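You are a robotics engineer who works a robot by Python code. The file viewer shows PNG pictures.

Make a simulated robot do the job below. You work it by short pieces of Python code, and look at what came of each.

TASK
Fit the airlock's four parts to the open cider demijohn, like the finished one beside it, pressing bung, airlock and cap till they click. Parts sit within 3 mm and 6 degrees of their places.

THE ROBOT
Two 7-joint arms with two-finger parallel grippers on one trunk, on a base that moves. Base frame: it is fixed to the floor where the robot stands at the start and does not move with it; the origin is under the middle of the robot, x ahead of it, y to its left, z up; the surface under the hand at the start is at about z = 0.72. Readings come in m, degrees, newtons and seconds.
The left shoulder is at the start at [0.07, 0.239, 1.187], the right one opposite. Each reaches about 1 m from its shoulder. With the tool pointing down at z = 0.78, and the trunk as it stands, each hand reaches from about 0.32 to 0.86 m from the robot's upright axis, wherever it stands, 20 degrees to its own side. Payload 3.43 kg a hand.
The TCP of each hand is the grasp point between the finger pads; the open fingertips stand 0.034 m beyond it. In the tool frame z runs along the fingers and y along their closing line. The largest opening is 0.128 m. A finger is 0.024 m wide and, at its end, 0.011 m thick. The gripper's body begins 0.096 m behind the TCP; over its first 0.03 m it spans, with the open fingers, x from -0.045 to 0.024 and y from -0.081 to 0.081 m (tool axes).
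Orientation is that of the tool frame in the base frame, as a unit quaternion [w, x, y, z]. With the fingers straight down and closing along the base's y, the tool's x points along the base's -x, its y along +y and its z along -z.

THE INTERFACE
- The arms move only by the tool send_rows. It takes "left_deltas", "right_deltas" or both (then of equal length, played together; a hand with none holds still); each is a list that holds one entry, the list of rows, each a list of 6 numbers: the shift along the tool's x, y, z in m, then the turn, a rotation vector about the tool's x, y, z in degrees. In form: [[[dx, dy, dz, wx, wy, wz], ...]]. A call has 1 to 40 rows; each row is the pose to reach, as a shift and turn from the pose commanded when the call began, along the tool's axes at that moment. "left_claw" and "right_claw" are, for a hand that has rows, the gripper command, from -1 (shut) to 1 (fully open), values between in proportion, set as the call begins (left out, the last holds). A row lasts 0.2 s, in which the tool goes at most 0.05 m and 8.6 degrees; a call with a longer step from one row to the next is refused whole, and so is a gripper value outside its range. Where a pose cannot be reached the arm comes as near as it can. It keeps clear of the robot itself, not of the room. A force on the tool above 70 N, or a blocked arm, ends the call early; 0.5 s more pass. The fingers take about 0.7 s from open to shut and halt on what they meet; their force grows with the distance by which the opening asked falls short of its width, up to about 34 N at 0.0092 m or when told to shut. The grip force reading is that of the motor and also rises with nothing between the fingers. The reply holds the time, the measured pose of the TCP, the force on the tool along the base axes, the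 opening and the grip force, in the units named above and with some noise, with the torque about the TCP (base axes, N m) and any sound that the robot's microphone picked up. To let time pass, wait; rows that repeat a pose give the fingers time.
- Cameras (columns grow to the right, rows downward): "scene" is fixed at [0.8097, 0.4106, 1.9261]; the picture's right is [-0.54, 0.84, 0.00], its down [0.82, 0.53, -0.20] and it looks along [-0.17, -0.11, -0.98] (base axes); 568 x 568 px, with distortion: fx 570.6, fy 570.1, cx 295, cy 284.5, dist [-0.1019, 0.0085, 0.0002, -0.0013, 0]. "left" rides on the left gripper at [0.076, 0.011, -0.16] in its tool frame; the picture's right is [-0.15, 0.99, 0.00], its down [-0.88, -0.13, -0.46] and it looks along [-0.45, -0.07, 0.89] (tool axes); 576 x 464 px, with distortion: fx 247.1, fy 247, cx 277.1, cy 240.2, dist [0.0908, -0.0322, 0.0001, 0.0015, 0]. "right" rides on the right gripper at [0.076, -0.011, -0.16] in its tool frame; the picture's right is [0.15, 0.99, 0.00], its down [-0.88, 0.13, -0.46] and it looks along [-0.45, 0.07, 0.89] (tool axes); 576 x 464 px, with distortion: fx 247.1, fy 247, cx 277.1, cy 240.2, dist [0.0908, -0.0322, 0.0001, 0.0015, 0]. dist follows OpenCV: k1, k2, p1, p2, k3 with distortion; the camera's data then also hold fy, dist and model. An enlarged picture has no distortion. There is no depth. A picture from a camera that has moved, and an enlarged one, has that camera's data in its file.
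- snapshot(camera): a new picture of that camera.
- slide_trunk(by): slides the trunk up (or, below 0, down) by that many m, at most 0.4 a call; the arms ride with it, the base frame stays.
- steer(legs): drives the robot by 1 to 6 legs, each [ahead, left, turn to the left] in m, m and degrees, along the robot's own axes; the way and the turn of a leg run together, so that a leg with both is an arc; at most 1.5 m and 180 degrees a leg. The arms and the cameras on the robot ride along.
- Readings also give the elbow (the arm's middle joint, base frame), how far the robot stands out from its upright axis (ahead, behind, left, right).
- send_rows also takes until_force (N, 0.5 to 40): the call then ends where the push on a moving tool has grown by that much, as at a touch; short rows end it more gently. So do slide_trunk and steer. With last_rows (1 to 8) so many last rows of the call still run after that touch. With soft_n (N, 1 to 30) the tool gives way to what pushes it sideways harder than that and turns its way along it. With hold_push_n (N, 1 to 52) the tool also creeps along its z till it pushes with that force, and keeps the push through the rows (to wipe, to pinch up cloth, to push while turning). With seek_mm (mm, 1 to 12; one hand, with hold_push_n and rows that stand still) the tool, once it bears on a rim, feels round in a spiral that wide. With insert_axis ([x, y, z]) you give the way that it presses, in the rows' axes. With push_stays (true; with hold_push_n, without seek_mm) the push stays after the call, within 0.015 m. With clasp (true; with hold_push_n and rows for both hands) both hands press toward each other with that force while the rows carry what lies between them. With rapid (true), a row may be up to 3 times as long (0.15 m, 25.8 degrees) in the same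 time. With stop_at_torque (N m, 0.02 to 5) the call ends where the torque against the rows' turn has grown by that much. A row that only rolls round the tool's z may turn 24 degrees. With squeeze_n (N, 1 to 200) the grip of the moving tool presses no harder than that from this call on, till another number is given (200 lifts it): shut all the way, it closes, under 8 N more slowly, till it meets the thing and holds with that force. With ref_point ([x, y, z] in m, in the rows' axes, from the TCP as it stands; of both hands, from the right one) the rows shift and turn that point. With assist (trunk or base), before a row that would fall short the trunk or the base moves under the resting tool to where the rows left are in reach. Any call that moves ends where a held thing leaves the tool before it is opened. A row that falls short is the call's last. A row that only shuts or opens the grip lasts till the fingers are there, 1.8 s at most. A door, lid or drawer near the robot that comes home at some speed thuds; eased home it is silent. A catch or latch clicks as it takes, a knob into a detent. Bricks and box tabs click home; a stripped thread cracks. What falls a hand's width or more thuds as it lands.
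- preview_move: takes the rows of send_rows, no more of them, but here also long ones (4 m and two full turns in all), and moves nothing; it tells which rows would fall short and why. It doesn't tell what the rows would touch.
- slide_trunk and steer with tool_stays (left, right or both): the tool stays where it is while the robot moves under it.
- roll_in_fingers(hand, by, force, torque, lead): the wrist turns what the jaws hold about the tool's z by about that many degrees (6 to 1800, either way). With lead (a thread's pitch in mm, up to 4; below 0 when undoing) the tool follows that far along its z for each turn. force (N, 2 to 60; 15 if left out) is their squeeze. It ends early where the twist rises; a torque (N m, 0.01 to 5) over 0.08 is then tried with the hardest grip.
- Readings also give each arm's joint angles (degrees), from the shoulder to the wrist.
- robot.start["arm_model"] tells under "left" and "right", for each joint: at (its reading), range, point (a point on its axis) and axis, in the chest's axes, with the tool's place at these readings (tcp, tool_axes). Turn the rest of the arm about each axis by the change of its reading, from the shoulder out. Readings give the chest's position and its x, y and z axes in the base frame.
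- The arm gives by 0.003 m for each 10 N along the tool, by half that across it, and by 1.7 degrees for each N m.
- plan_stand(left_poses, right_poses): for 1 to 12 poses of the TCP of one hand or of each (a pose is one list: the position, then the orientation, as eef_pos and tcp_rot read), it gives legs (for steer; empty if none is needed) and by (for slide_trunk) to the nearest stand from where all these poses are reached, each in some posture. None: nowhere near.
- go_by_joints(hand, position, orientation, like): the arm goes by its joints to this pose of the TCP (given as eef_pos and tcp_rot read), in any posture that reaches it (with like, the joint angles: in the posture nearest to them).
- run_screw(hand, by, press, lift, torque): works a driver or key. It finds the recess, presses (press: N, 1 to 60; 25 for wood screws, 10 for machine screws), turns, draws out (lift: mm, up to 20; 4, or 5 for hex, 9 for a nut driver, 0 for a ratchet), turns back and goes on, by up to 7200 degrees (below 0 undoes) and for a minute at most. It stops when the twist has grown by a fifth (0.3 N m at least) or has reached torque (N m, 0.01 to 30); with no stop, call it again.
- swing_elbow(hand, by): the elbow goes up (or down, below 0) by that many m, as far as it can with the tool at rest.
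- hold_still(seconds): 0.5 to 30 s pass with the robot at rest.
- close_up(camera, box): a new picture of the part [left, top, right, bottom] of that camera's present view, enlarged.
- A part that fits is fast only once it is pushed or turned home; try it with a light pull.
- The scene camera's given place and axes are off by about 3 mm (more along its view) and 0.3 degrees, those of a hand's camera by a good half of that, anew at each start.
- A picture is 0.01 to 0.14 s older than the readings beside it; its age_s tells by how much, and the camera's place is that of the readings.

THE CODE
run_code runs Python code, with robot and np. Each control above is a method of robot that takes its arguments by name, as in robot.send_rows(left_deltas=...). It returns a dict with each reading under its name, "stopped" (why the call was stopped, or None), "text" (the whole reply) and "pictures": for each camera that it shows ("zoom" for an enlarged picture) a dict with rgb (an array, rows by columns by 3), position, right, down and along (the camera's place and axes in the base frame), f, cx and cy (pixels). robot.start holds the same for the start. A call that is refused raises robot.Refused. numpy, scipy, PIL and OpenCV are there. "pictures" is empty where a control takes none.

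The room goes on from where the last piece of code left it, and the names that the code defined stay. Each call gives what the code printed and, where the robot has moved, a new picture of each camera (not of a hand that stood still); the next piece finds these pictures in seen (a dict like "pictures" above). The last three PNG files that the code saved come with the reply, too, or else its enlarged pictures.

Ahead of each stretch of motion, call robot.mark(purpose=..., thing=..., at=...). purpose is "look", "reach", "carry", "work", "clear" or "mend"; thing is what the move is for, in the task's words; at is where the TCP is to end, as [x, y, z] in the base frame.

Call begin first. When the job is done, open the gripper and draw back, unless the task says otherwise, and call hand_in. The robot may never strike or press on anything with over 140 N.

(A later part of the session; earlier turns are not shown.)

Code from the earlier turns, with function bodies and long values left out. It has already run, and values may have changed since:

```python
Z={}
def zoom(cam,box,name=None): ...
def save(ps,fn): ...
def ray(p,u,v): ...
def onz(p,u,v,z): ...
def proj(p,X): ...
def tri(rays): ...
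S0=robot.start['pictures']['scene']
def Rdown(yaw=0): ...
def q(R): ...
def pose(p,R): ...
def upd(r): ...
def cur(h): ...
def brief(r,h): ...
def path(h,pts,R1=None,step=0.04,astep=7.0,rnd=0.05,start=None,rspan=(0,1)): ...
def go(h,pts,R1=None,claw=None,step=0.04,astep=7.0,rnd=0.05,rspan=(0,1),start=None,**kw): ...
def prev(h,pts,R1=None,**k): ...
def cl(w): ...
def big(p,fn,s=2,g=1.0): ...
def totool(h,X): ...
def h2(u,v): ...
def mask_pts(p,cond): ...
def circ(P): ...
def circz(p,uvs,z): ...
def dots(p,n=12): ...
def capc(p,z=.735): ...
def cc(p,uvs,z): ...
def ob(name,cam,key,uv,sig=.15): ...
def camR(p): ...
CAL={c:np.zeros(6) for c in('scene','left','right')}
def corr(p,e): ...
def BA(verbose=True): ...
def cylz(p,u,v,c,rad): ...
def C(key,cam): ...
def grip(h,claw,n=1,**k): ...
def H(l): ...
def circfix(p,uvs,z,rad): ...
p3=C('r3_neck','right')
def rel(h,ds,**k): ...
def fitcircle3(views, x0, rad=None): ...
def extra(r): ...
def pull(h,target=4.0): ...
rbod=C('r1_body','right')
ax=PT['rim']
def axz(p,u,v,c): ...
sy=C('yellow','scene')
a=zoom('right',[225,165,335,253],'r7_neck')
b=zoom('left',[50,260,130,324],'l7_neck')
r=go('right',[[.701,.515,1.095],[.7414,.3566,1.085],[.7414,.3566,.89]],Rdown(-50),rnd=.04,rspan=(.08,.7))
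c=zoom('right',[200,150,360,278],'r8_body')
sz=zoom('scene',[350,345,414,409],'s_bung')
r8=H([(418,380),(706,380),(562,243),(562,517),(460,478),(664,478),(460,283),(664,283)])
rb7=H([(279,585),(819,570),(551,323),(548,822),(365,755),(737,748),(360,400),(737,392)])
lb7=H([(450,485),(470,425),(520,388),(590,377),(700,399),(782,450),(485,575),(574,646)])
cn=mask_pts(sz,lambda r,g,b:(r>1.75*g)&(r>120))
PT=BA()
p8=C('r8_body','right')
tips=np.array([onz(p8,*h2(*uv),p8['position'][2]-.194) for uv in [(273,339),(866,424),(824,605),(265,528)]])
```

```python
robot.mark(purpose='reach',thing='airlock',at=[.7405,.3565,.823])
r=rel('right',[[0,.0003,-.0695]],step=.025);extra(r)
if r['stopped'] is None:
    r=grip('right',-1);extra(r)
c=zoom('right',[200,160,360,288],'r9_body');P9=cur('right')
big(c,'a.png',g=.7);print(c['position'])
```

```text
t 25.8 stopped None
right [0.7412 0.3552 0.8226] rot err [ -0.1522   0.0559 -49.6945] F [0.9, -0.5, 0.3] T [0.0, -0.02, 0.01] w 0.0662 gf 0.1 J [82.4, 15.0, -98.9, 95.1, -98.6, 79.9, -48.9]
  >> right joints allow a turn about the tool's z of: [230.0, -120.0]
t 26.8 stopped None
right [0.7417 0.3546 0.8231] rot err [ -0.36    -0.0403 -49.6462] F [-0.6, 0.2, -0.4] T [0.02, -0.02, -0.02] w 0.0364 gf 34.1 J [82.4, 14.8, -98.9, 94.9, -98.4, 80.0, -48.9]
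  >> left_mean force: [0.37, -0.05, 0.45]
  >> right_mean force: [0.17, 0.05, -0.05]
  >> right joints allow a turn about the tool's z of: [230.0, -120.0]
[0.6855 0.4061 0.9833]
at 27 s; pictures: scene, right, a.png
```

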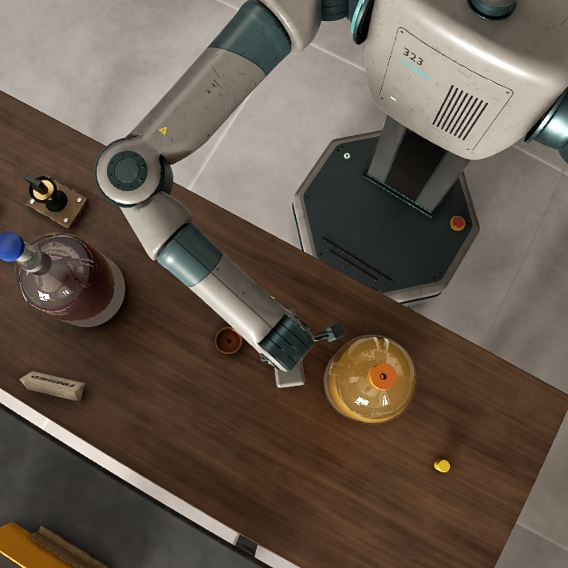

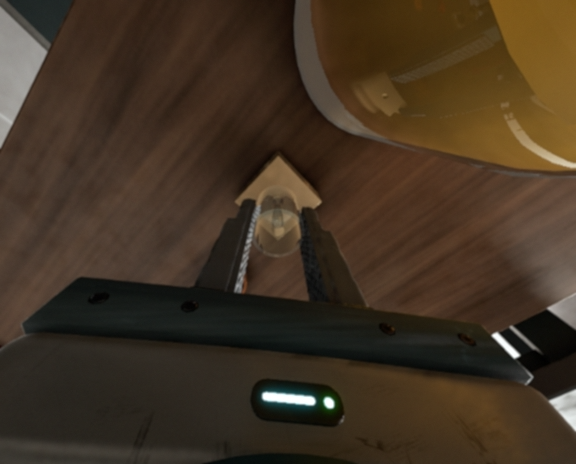

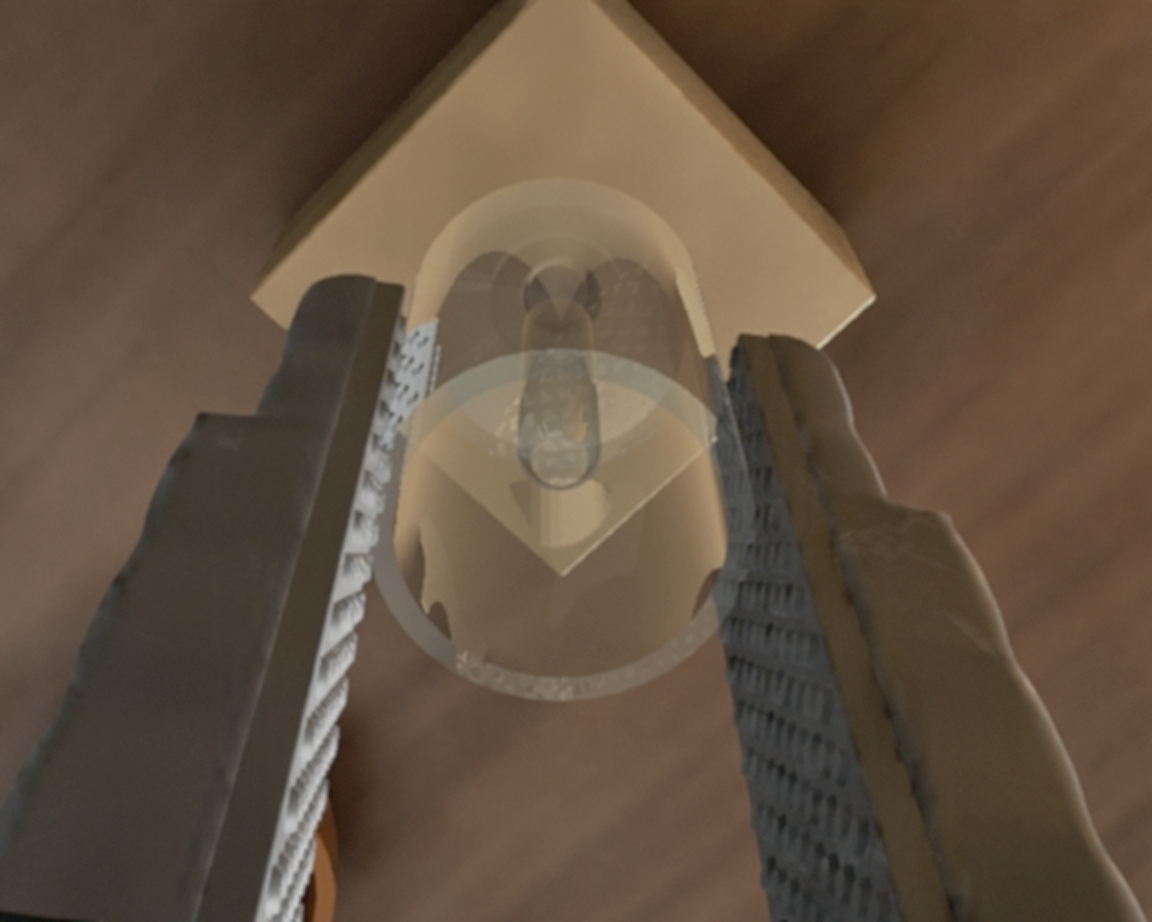

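```python
robot.mark(purpose='carry',thing='airlock',at=[.7007,.5145,1.135])
p0,Rr=cur('right')
up=[[0,0,-z,0,0,0] for z in(.005,.015,.03)]
rest=path('right',[[p0[0],p0[1],1.16],[.7007,.5145,1.16],[.7007,.5145,1.135]],Rdown(0),start=(p0+Rr.apply([0,0,-.03]),Rr),rnd=.07,rspan=(.4,.92))
rest=[[x[0],x[1],x[2]-.03]+x[3:] for x in rest]
r=upd(robot.send_rows(right_deltas=[up+rest]));brief(r,'right');extra(r)
a=zoom('right',[225,165,335,253],'r10');b=zoom('left',[20,250,130,338],'l10')
big(a,'a.png',g=.8);big(b,'b.png',g=.7)
for yaw in(0,20,-20,40): prev('left',[[.7565,.7415,.95],[.7565,.7415,.775]],Rdown(yaw),rnd=.1)
```

```text
t 31.1 stopped None
right [0.6985 0.5123 1.1355] rot err [ 0.4589 -0.1123 -0.5734] F [-0.2, -0.7, -0.5] T [0.03, 0.02, 0.0] w 0.0364 gf 34.2 J [107.4, -4.9, -83.1, 79.6, -74.1, 97.7, -93.1]
  >> right joints allow a turn about the tool's z of: [290.0, -80.0]
left hand would fall short: row 14 (row 14: joint 1, 2 at its end (1 is at the shoulder); short by 0.006 m and 0.0 degrees; another posture of the arm reaches the last pose; with assist the robot looks for a place from which the rows are in reach)
left hand would fall short: row 14 (row 14: joint 1, 2 at its end (1 is at the shoulder); short by 0.006 m and 0.0 degrees; another posture of the arm reaches the last pose; with assist the robot looks for a place from which the rows are in reach)
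left hand would fall short: row 14 (row 14: joint 1, 2 at its end (1 is at the shoulder); short by 0.006 m and 0.0 degrees; another posture of the arm reaches the last pose; with assist the robot looks for a place from which the rows are in reach)
left hand would fall short: row 14 (row 14: joint 1, 2 at its end (1 is at the shoulder); short by 0.006 m and 0.0 degrees; another posture of the arm reaches the last pose; with assist the robot looks for a place from which the rows are in reach)
at 31 s; pictures: scene, right, a.png, b.png
```

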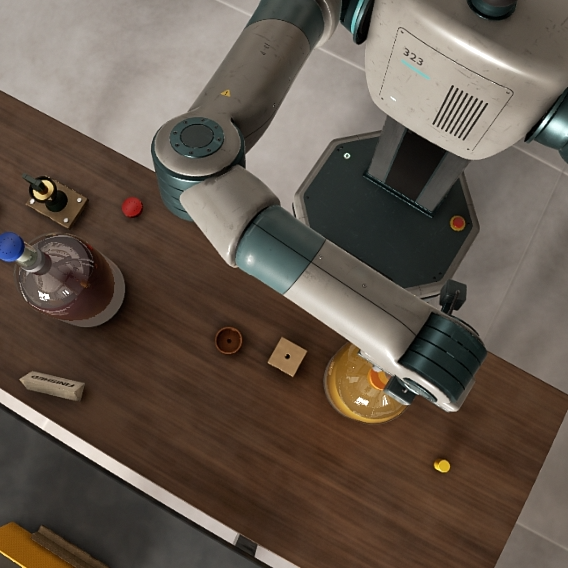

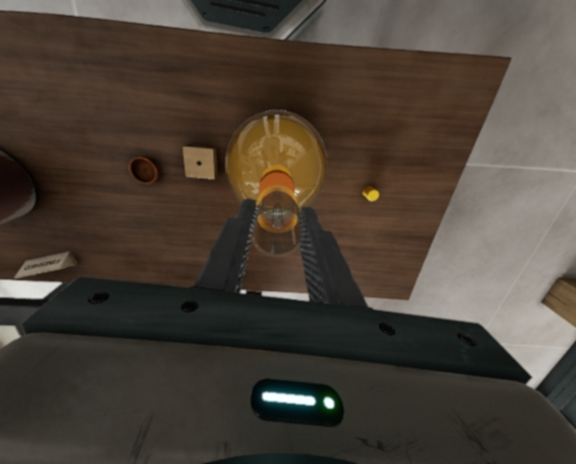

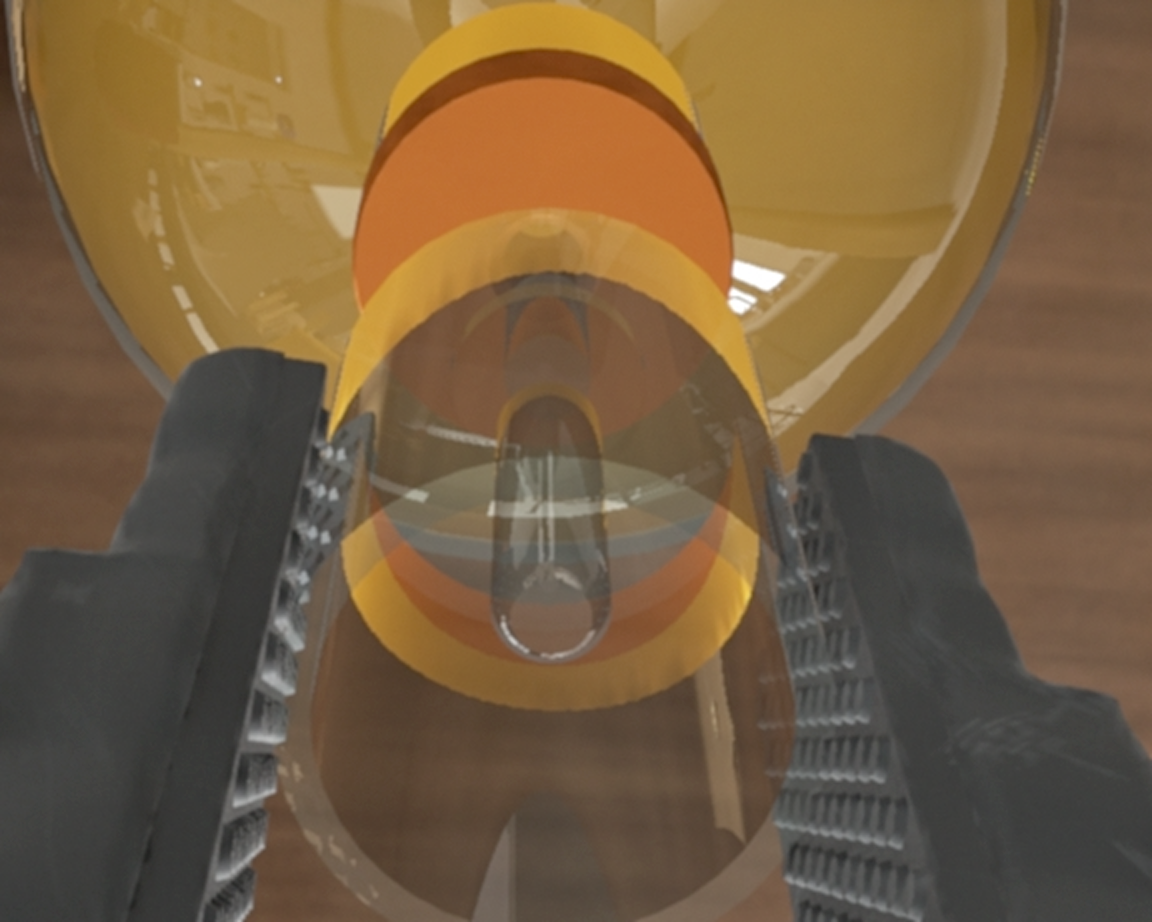

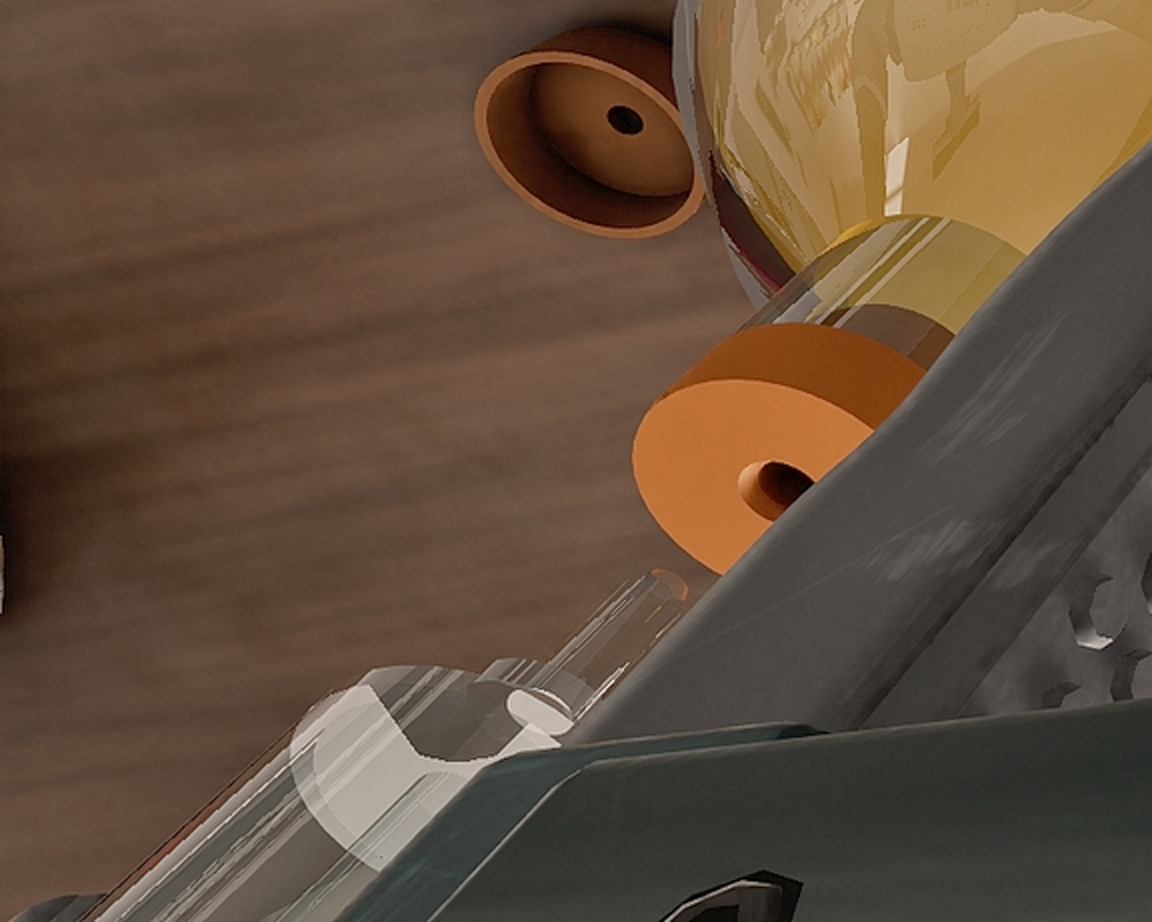

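```python
b=zoom('left',[62,285,112,325],'l10b');big(b,'b.png',g=.7)
p10=C('r10','right');l10=C('l10','left')
rb10=H([(353,255),(733,250),(545,78),(400,133),(690,137),(450,99),(640,100),(362,305)])
lb10=H([(633,457),(650,410),(690,385),(740,379),(810,394),(872,431),(660,525),(720,575)])
print('bung R',circz(p10,rb10,1.0175),'L',circz(l10,lb10,1.0175),fitcircle3([(p10,rb10),(l10,lb10)],[.7,.514,1.017,.02]))
rim10=H([(551,457),(450,477),(650,477),(280,740),(320,852),(400,917),(700,917),(775,855)])
print('rim',[ (z,circz(p10,rim10,z)) for z in (p10['position'][2]-.158,)])
ch10=H([(545,208),(440,235),(360,312),(660,240),(735,315)])
print('chamber low',circz(p10,ch10,p10['position'][2]-.158-.0615))
print('stem tip',tri([ray(p10,*h2(547,278)),ray(l10,*h2(665,587))]))
print('collar',tri([ray(p10,*h2(548,358)),ray(l10,*h2(563,692))]))
print('collar top',tri([ray(p10,*h2(548,380)),ray(l10,*h2(540,712))]))
print(p10['position'])
```

```text
bung R (array([0.701 , 0.5148]), np.float64(0.020716986579584578), np.float64(0.00025544138864732366)) L (array([0.6997, 0.5168]), np.float64(0.02038686288314802), np.float64(0.0001256914719891647)) (array([0.7013, 0.5148, 1.0154, 0.0207]), np.float64(0.23234972824700484))
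rim [(np.float64(1.138138205892014), (array([0.6977, 0.5137]), np.float64(0.018661332257599573), np.float64(0.0001403296062421011)))]
chamber low (array([0.698, 0.514]), np.float64(0.018975786027047803), np.float64(3.3891745569369146e-05))
stem tip (array([0.6972, 0.5146, 1.0385]), [np.float64(0.0010216445048837454), np.float64(0.0010216445048837014)])
collar (array([0.6984, 0.5145, 1.0583]), [np.float64(0.00018533305514074165), np.float64(0.00018533305514051925)])
collar top (array([0.6987, 0.5144, 1.0622]), [np.float64(0.00036074727852499123), np.float64(0.0003607472785251628)])
[0.6219 0.5009 1.2961]
at 31 s; pictures: b.png
```

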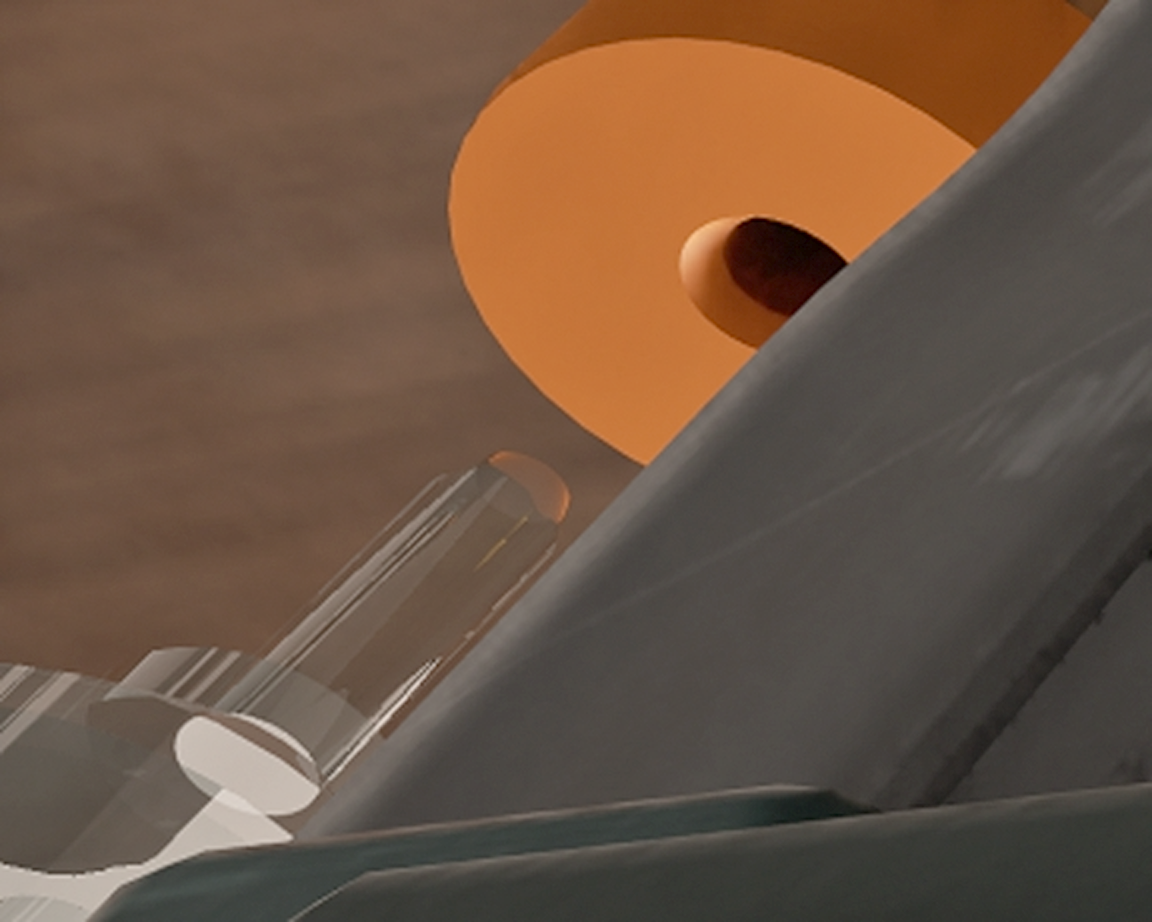

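```python
lb_=C('l10b','left')
def azoff(p,uvA,uvB,c):
    out=[]
    for uv in(uvA,uvB):
        o,d=ray(p,*uv);t=(np.array(c[:2])-o[:2])@d[:2]/(d[:2]@d[:2]);out.append(o+t*d)
    return out[1]-out[0]
print('tip->hole',azoff(lb_,h2(525,492),h2(772,285),[.70,.515]))
r=rel('right',[[.0028,.0005,-.008],[.0028,.0005,-.019]],step=.012,rnd=.004)
a=zoom('right',[225,165,335,253],'r11');b=zoom('left',[62,285,112,325],'l11')
big(a,'a.png',g=.8);big(b,'b.png',g=.7)
```

```text
tip->hole [ 0.0017  0.0011 -0.0218]
t 32.3 stopped None
right [0.702  0.513  1.1175] rot err [ 0.3448 -0.3427 -0.3448] F [0.1, 0.7, 0.2] T [0.01, -0.02, 0.02] w 0.0364 gf 33.3 J [105.9, -4.7, -84.1, 80.3, -75.4, 96.5, -93.0]
at 32 s; pictures: scene, right, a.png, b.png
```

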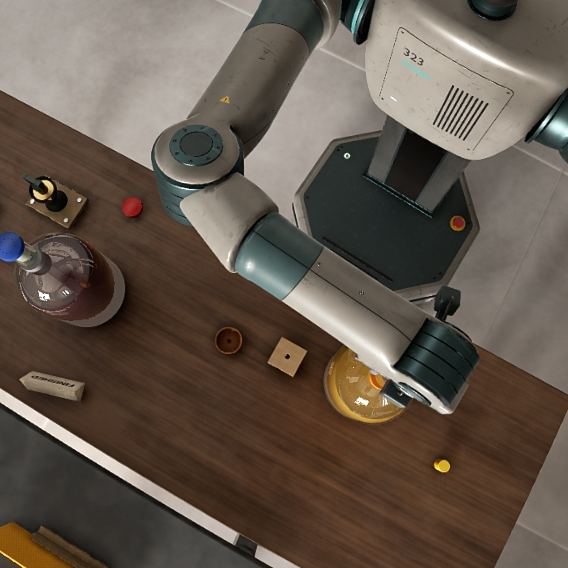

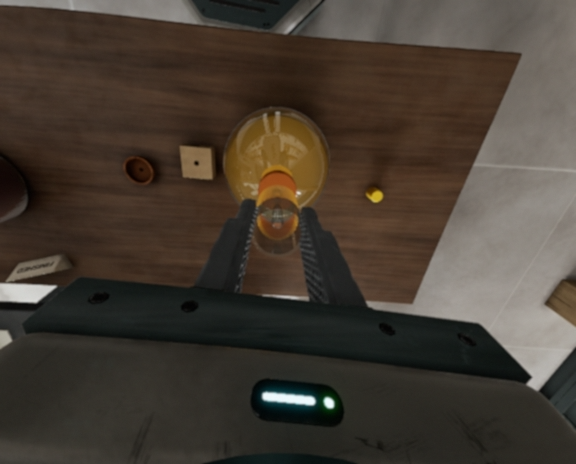

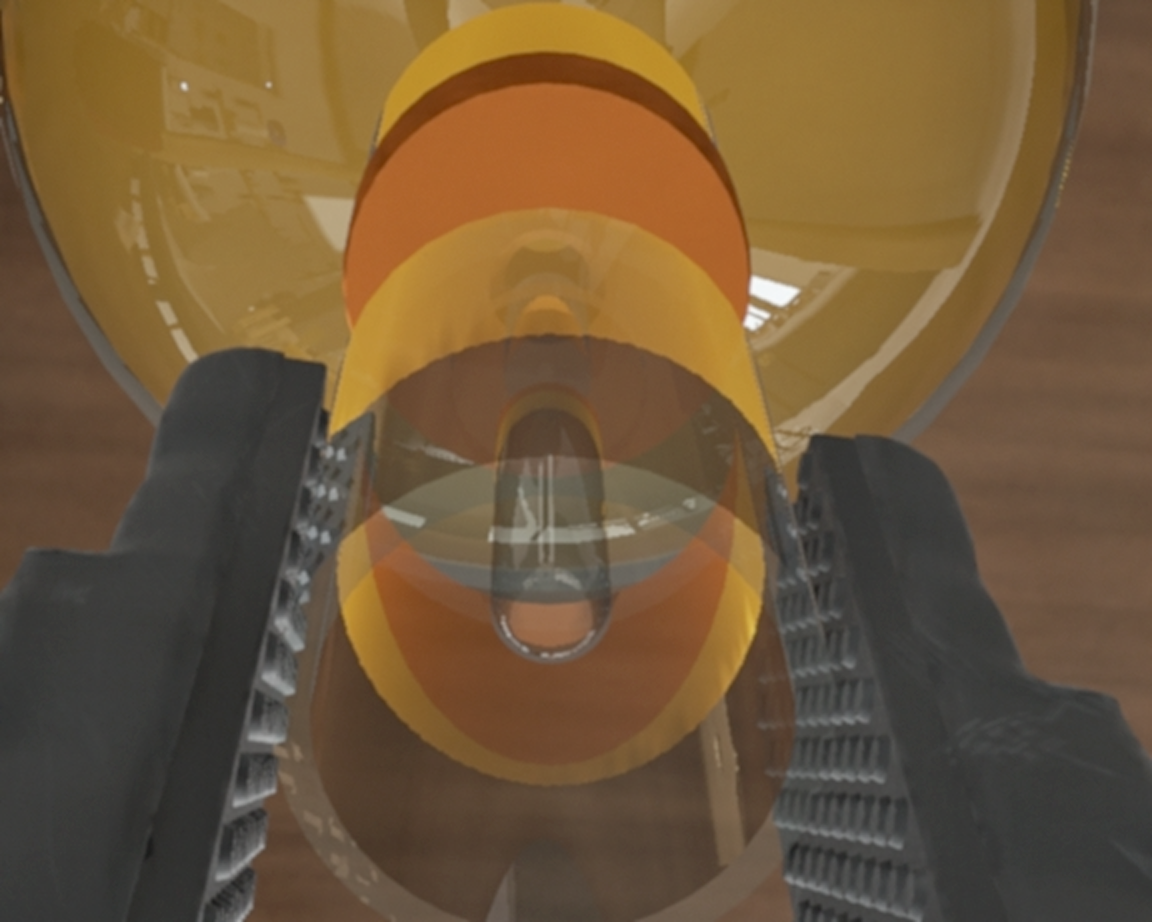

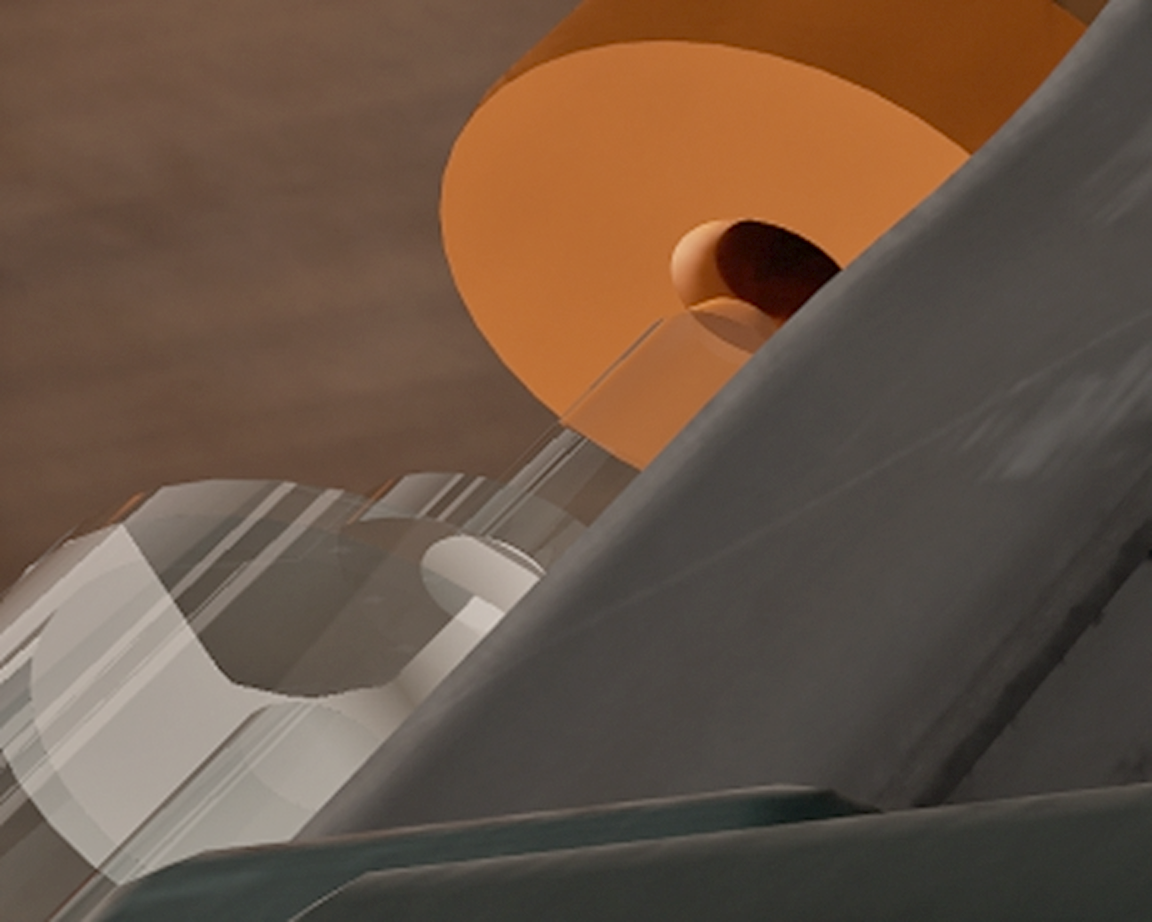

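```python
robot.mark(purpose='work',thing='airlock',at=[.701,.5135,1.089])
p0,Rr=cur('right')
rows=[[float(v) for v in Rr.inv().apply([-.0007,.0001,-z])]+[0,0,0] for z in np.arange(.003,.0305,.003)]
r=upd(robot.send_rows(right_deltas=[rows],until_force=7));brief(r,'right');extra(r)
a=zoom('right',[225,165,335,253],'r12');b=zoom('left',[50,260,130,324],'l12')
big(a,'a.png',g=.8);big(b,'b.png',g=.7)
```

```text
t 34.7 stopped None
right [0.7021 0.5147 1.0887] rot err [ 0.2301 -0.2283 -0.4588] F [1.4, -1.5, 4.8] T [-0.17, 0.09, 0.01] w 0.0364 gf 34.2 J [103.8, -4.6, -85.5, 81.8, -77.1, 94.8, -92.2]
  >> right joints allow a turn about the tool's z of: [290.0, -80.0]
  >> heard: snap
at 35 s; pictures: scene, right, a.png, b.png
```

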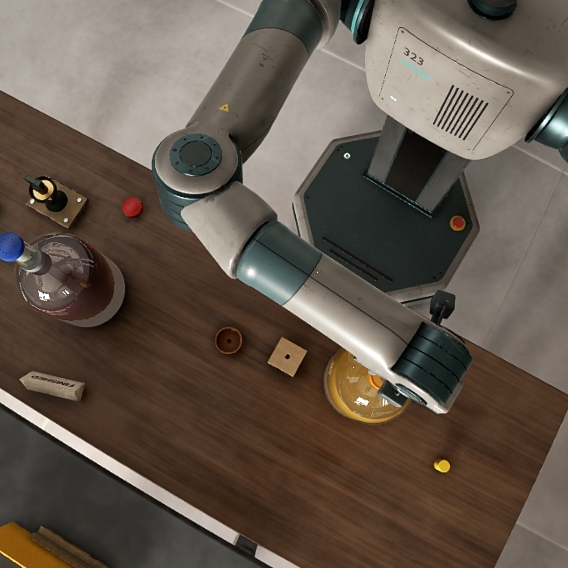

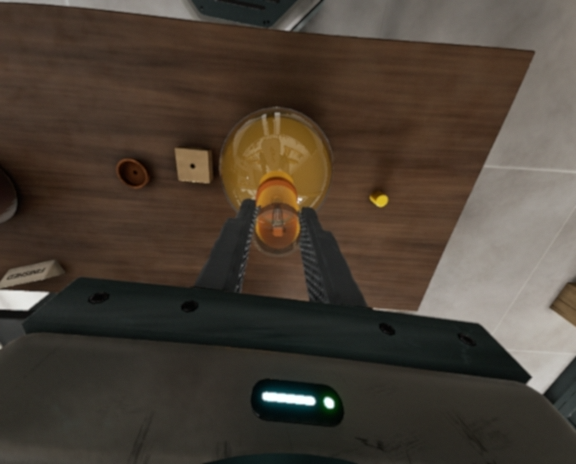

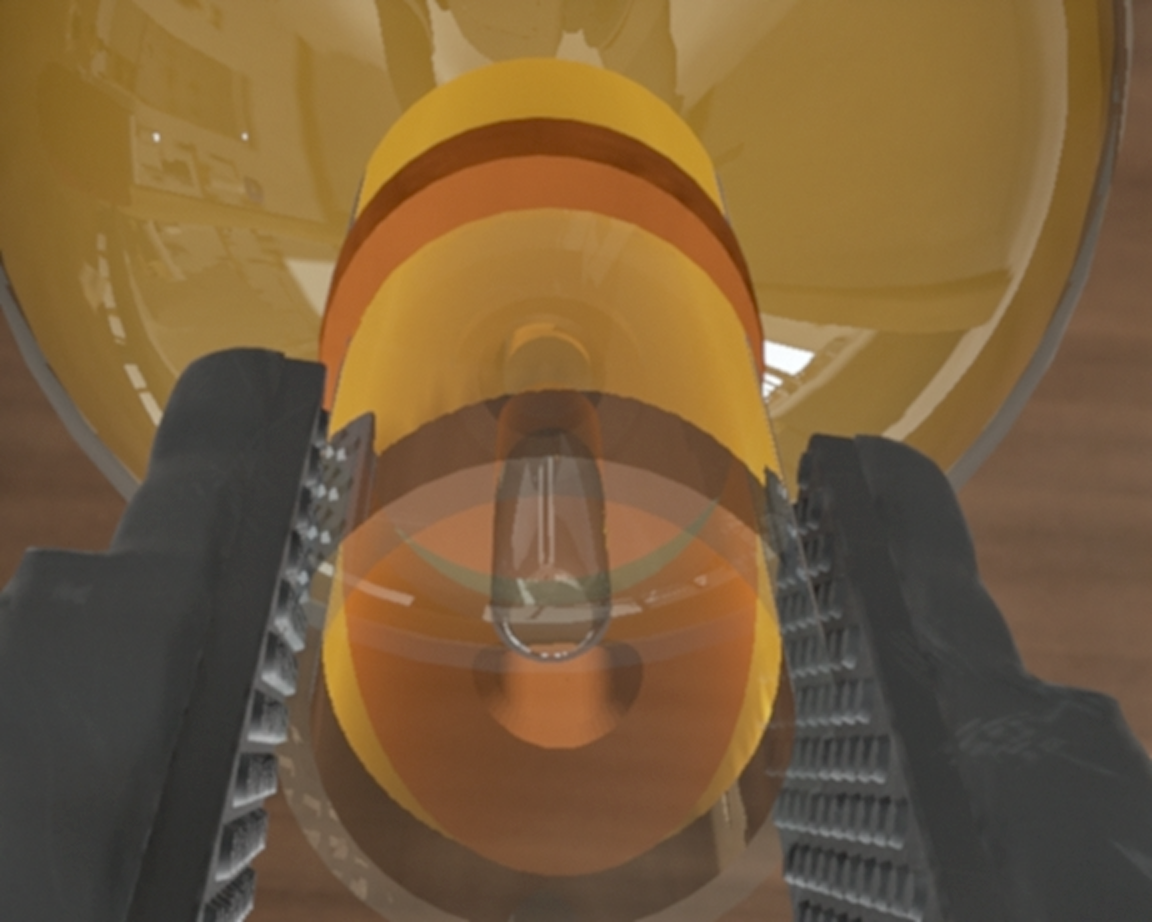

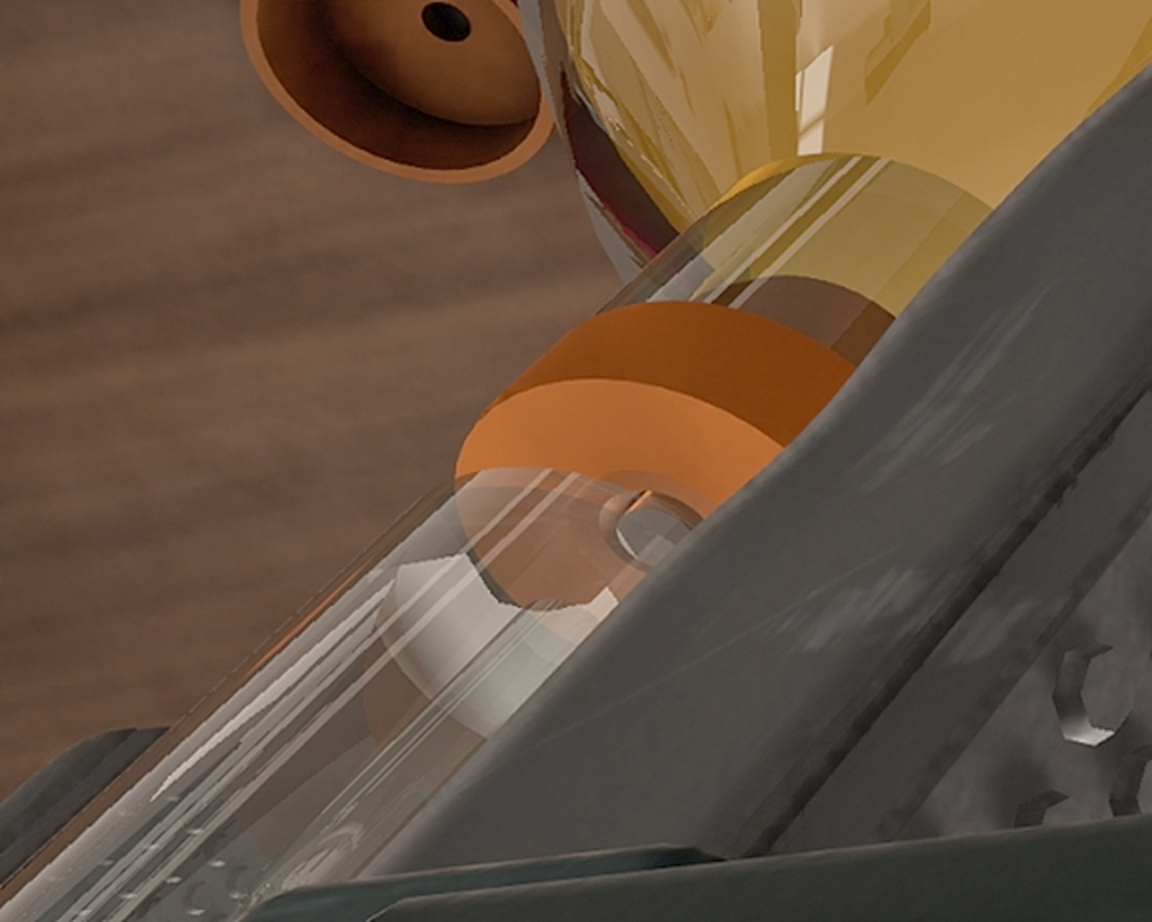

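```python
r=upd(robot.send_rows(right_deltas=[[[0,-.0002,-.002,0,0,0],[0,-.0002,-.0038,0,0,0]]]));brief(r,'right');extra(r)
prev('right',[[.702,.515,1.17],[.66,.25,1.15],[.6504,-.1135,.95],[.6504,-.1135,.80]],Rdown(0),rnd=.1)
prev('right',[[.702,.515,1.17],[.66,.25,1.15],[.6504,-.1135,.95],[.6504,-.1135,.755]],Rdown(-30),rnd=.1)
sc=corr(S0,CAL['scene'])
print('vice',[onz(sc,*uv,.735) for uv in[(88,200),(69,228),(26,204),(44,176)]])
print('vice top',tri([ray(sc,43,187),ray(C('r4','right'),972-568,152)]),tri([ray(sc,27,177),ray(C('r4','right'),890-568,205)]))
```

```text
t 35.2 stopped None
right [0.7025 0.5139 1.088 ] rot err [ 0.      0.     -0.3438] F [-0.9, -1.3, -2.7] T [-0.17, 0.06, -0.01] w 0.0364 gf 34.3 J [103.8, -4.7, -85.6, 81.7, -77.0, 94.9, -92.3]
  >> right joints allow a turn about the tool's z of: [290.0, -80.0]
every row is in reach
every row is in reach
vice [array([ 0.6915, -0.2038,  0.735 ]), array([ 0.7663, -0.2004,  0.735 ]), array([ 0.7751, -0.3192,  0.735 ]), array([ 0.7003, -0.3256,  0.735 ])]
vice top (array([ 0.727, -0.271,  0.801]), [np.float64(5.851146328664899e-05), np.float64(5.851146328676736e-05)]) (array([ 0.732 , -0.2792,  0.8601]), [np.float64(0.0015100183133875658), np.float64(0.0015100183133873832)])
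at 35 s; pictures: scene
```

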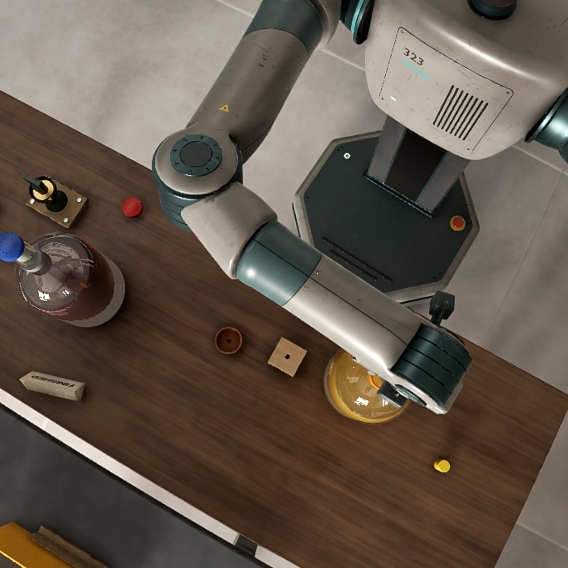

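```python
robot.mark(purpose='clear',thing='airlock',at=[.702,.514,1.16])
r=grip('right',cl(.07));extra(r)
a=zoom('right',[225,180,335,268],'r13');P13=cur('right')
robot.mark(purpose='reach',thing='cap',at=[.6504,-.1135,.756])
p0=cur('right')[0]
r=go('right',[[p0[0],p0[1],1.185],[.67,.28,1.15],[.6504,-.1135,.93],[.6504,-.1135,.80]],Rdown(0),rnd=.08,step=.045);extra(r)
c=zoom('right',[200,160,360,288],'r14_cap')
s=zoom('scene',[355,345,419,409],'s_air')
big(a,'a.png',g=.8);big(c,'b.png',g=.7);big(s,'c.png',g=1.0)
```

```text
t 36.0 stopped None
right [0.7009 0.5138 1.0911] rot err [ 0.2299 -0.3433 -0.2299] F [-0.4, 0.0, 0.2] T [0.02, 0.04, -0.01] w 0.0695 gf 0.0 J [104.0, -4.5, -85.4, 82.1, -77.1, 94.8, -92.0]
  >> left_mean force: [-0.01, -0.05, 0.22]
  >> right_mean force: [-0.34, -0.87, -1.53]
  >> right joints allow a turn about the tool's z of: [290.0, -80.0]
t 41.3 stopped None
right [ 0.6506 -0.1144  0.7999] rot err [ 0.      0.     -0.3438] F [0.0, 0.7, -0.8] T [0.02, -0.02, -0.01] w 0.0695 gf 0.0 J [73.5, 74.2, -94.3, 111.5, -102.0, 72.9, -140.5]
  >> right joints allow a turn about the tool's z of: [310.0, -30.0]
at 41 s; pictures: scene, right, a.png, b.png, c.png
```

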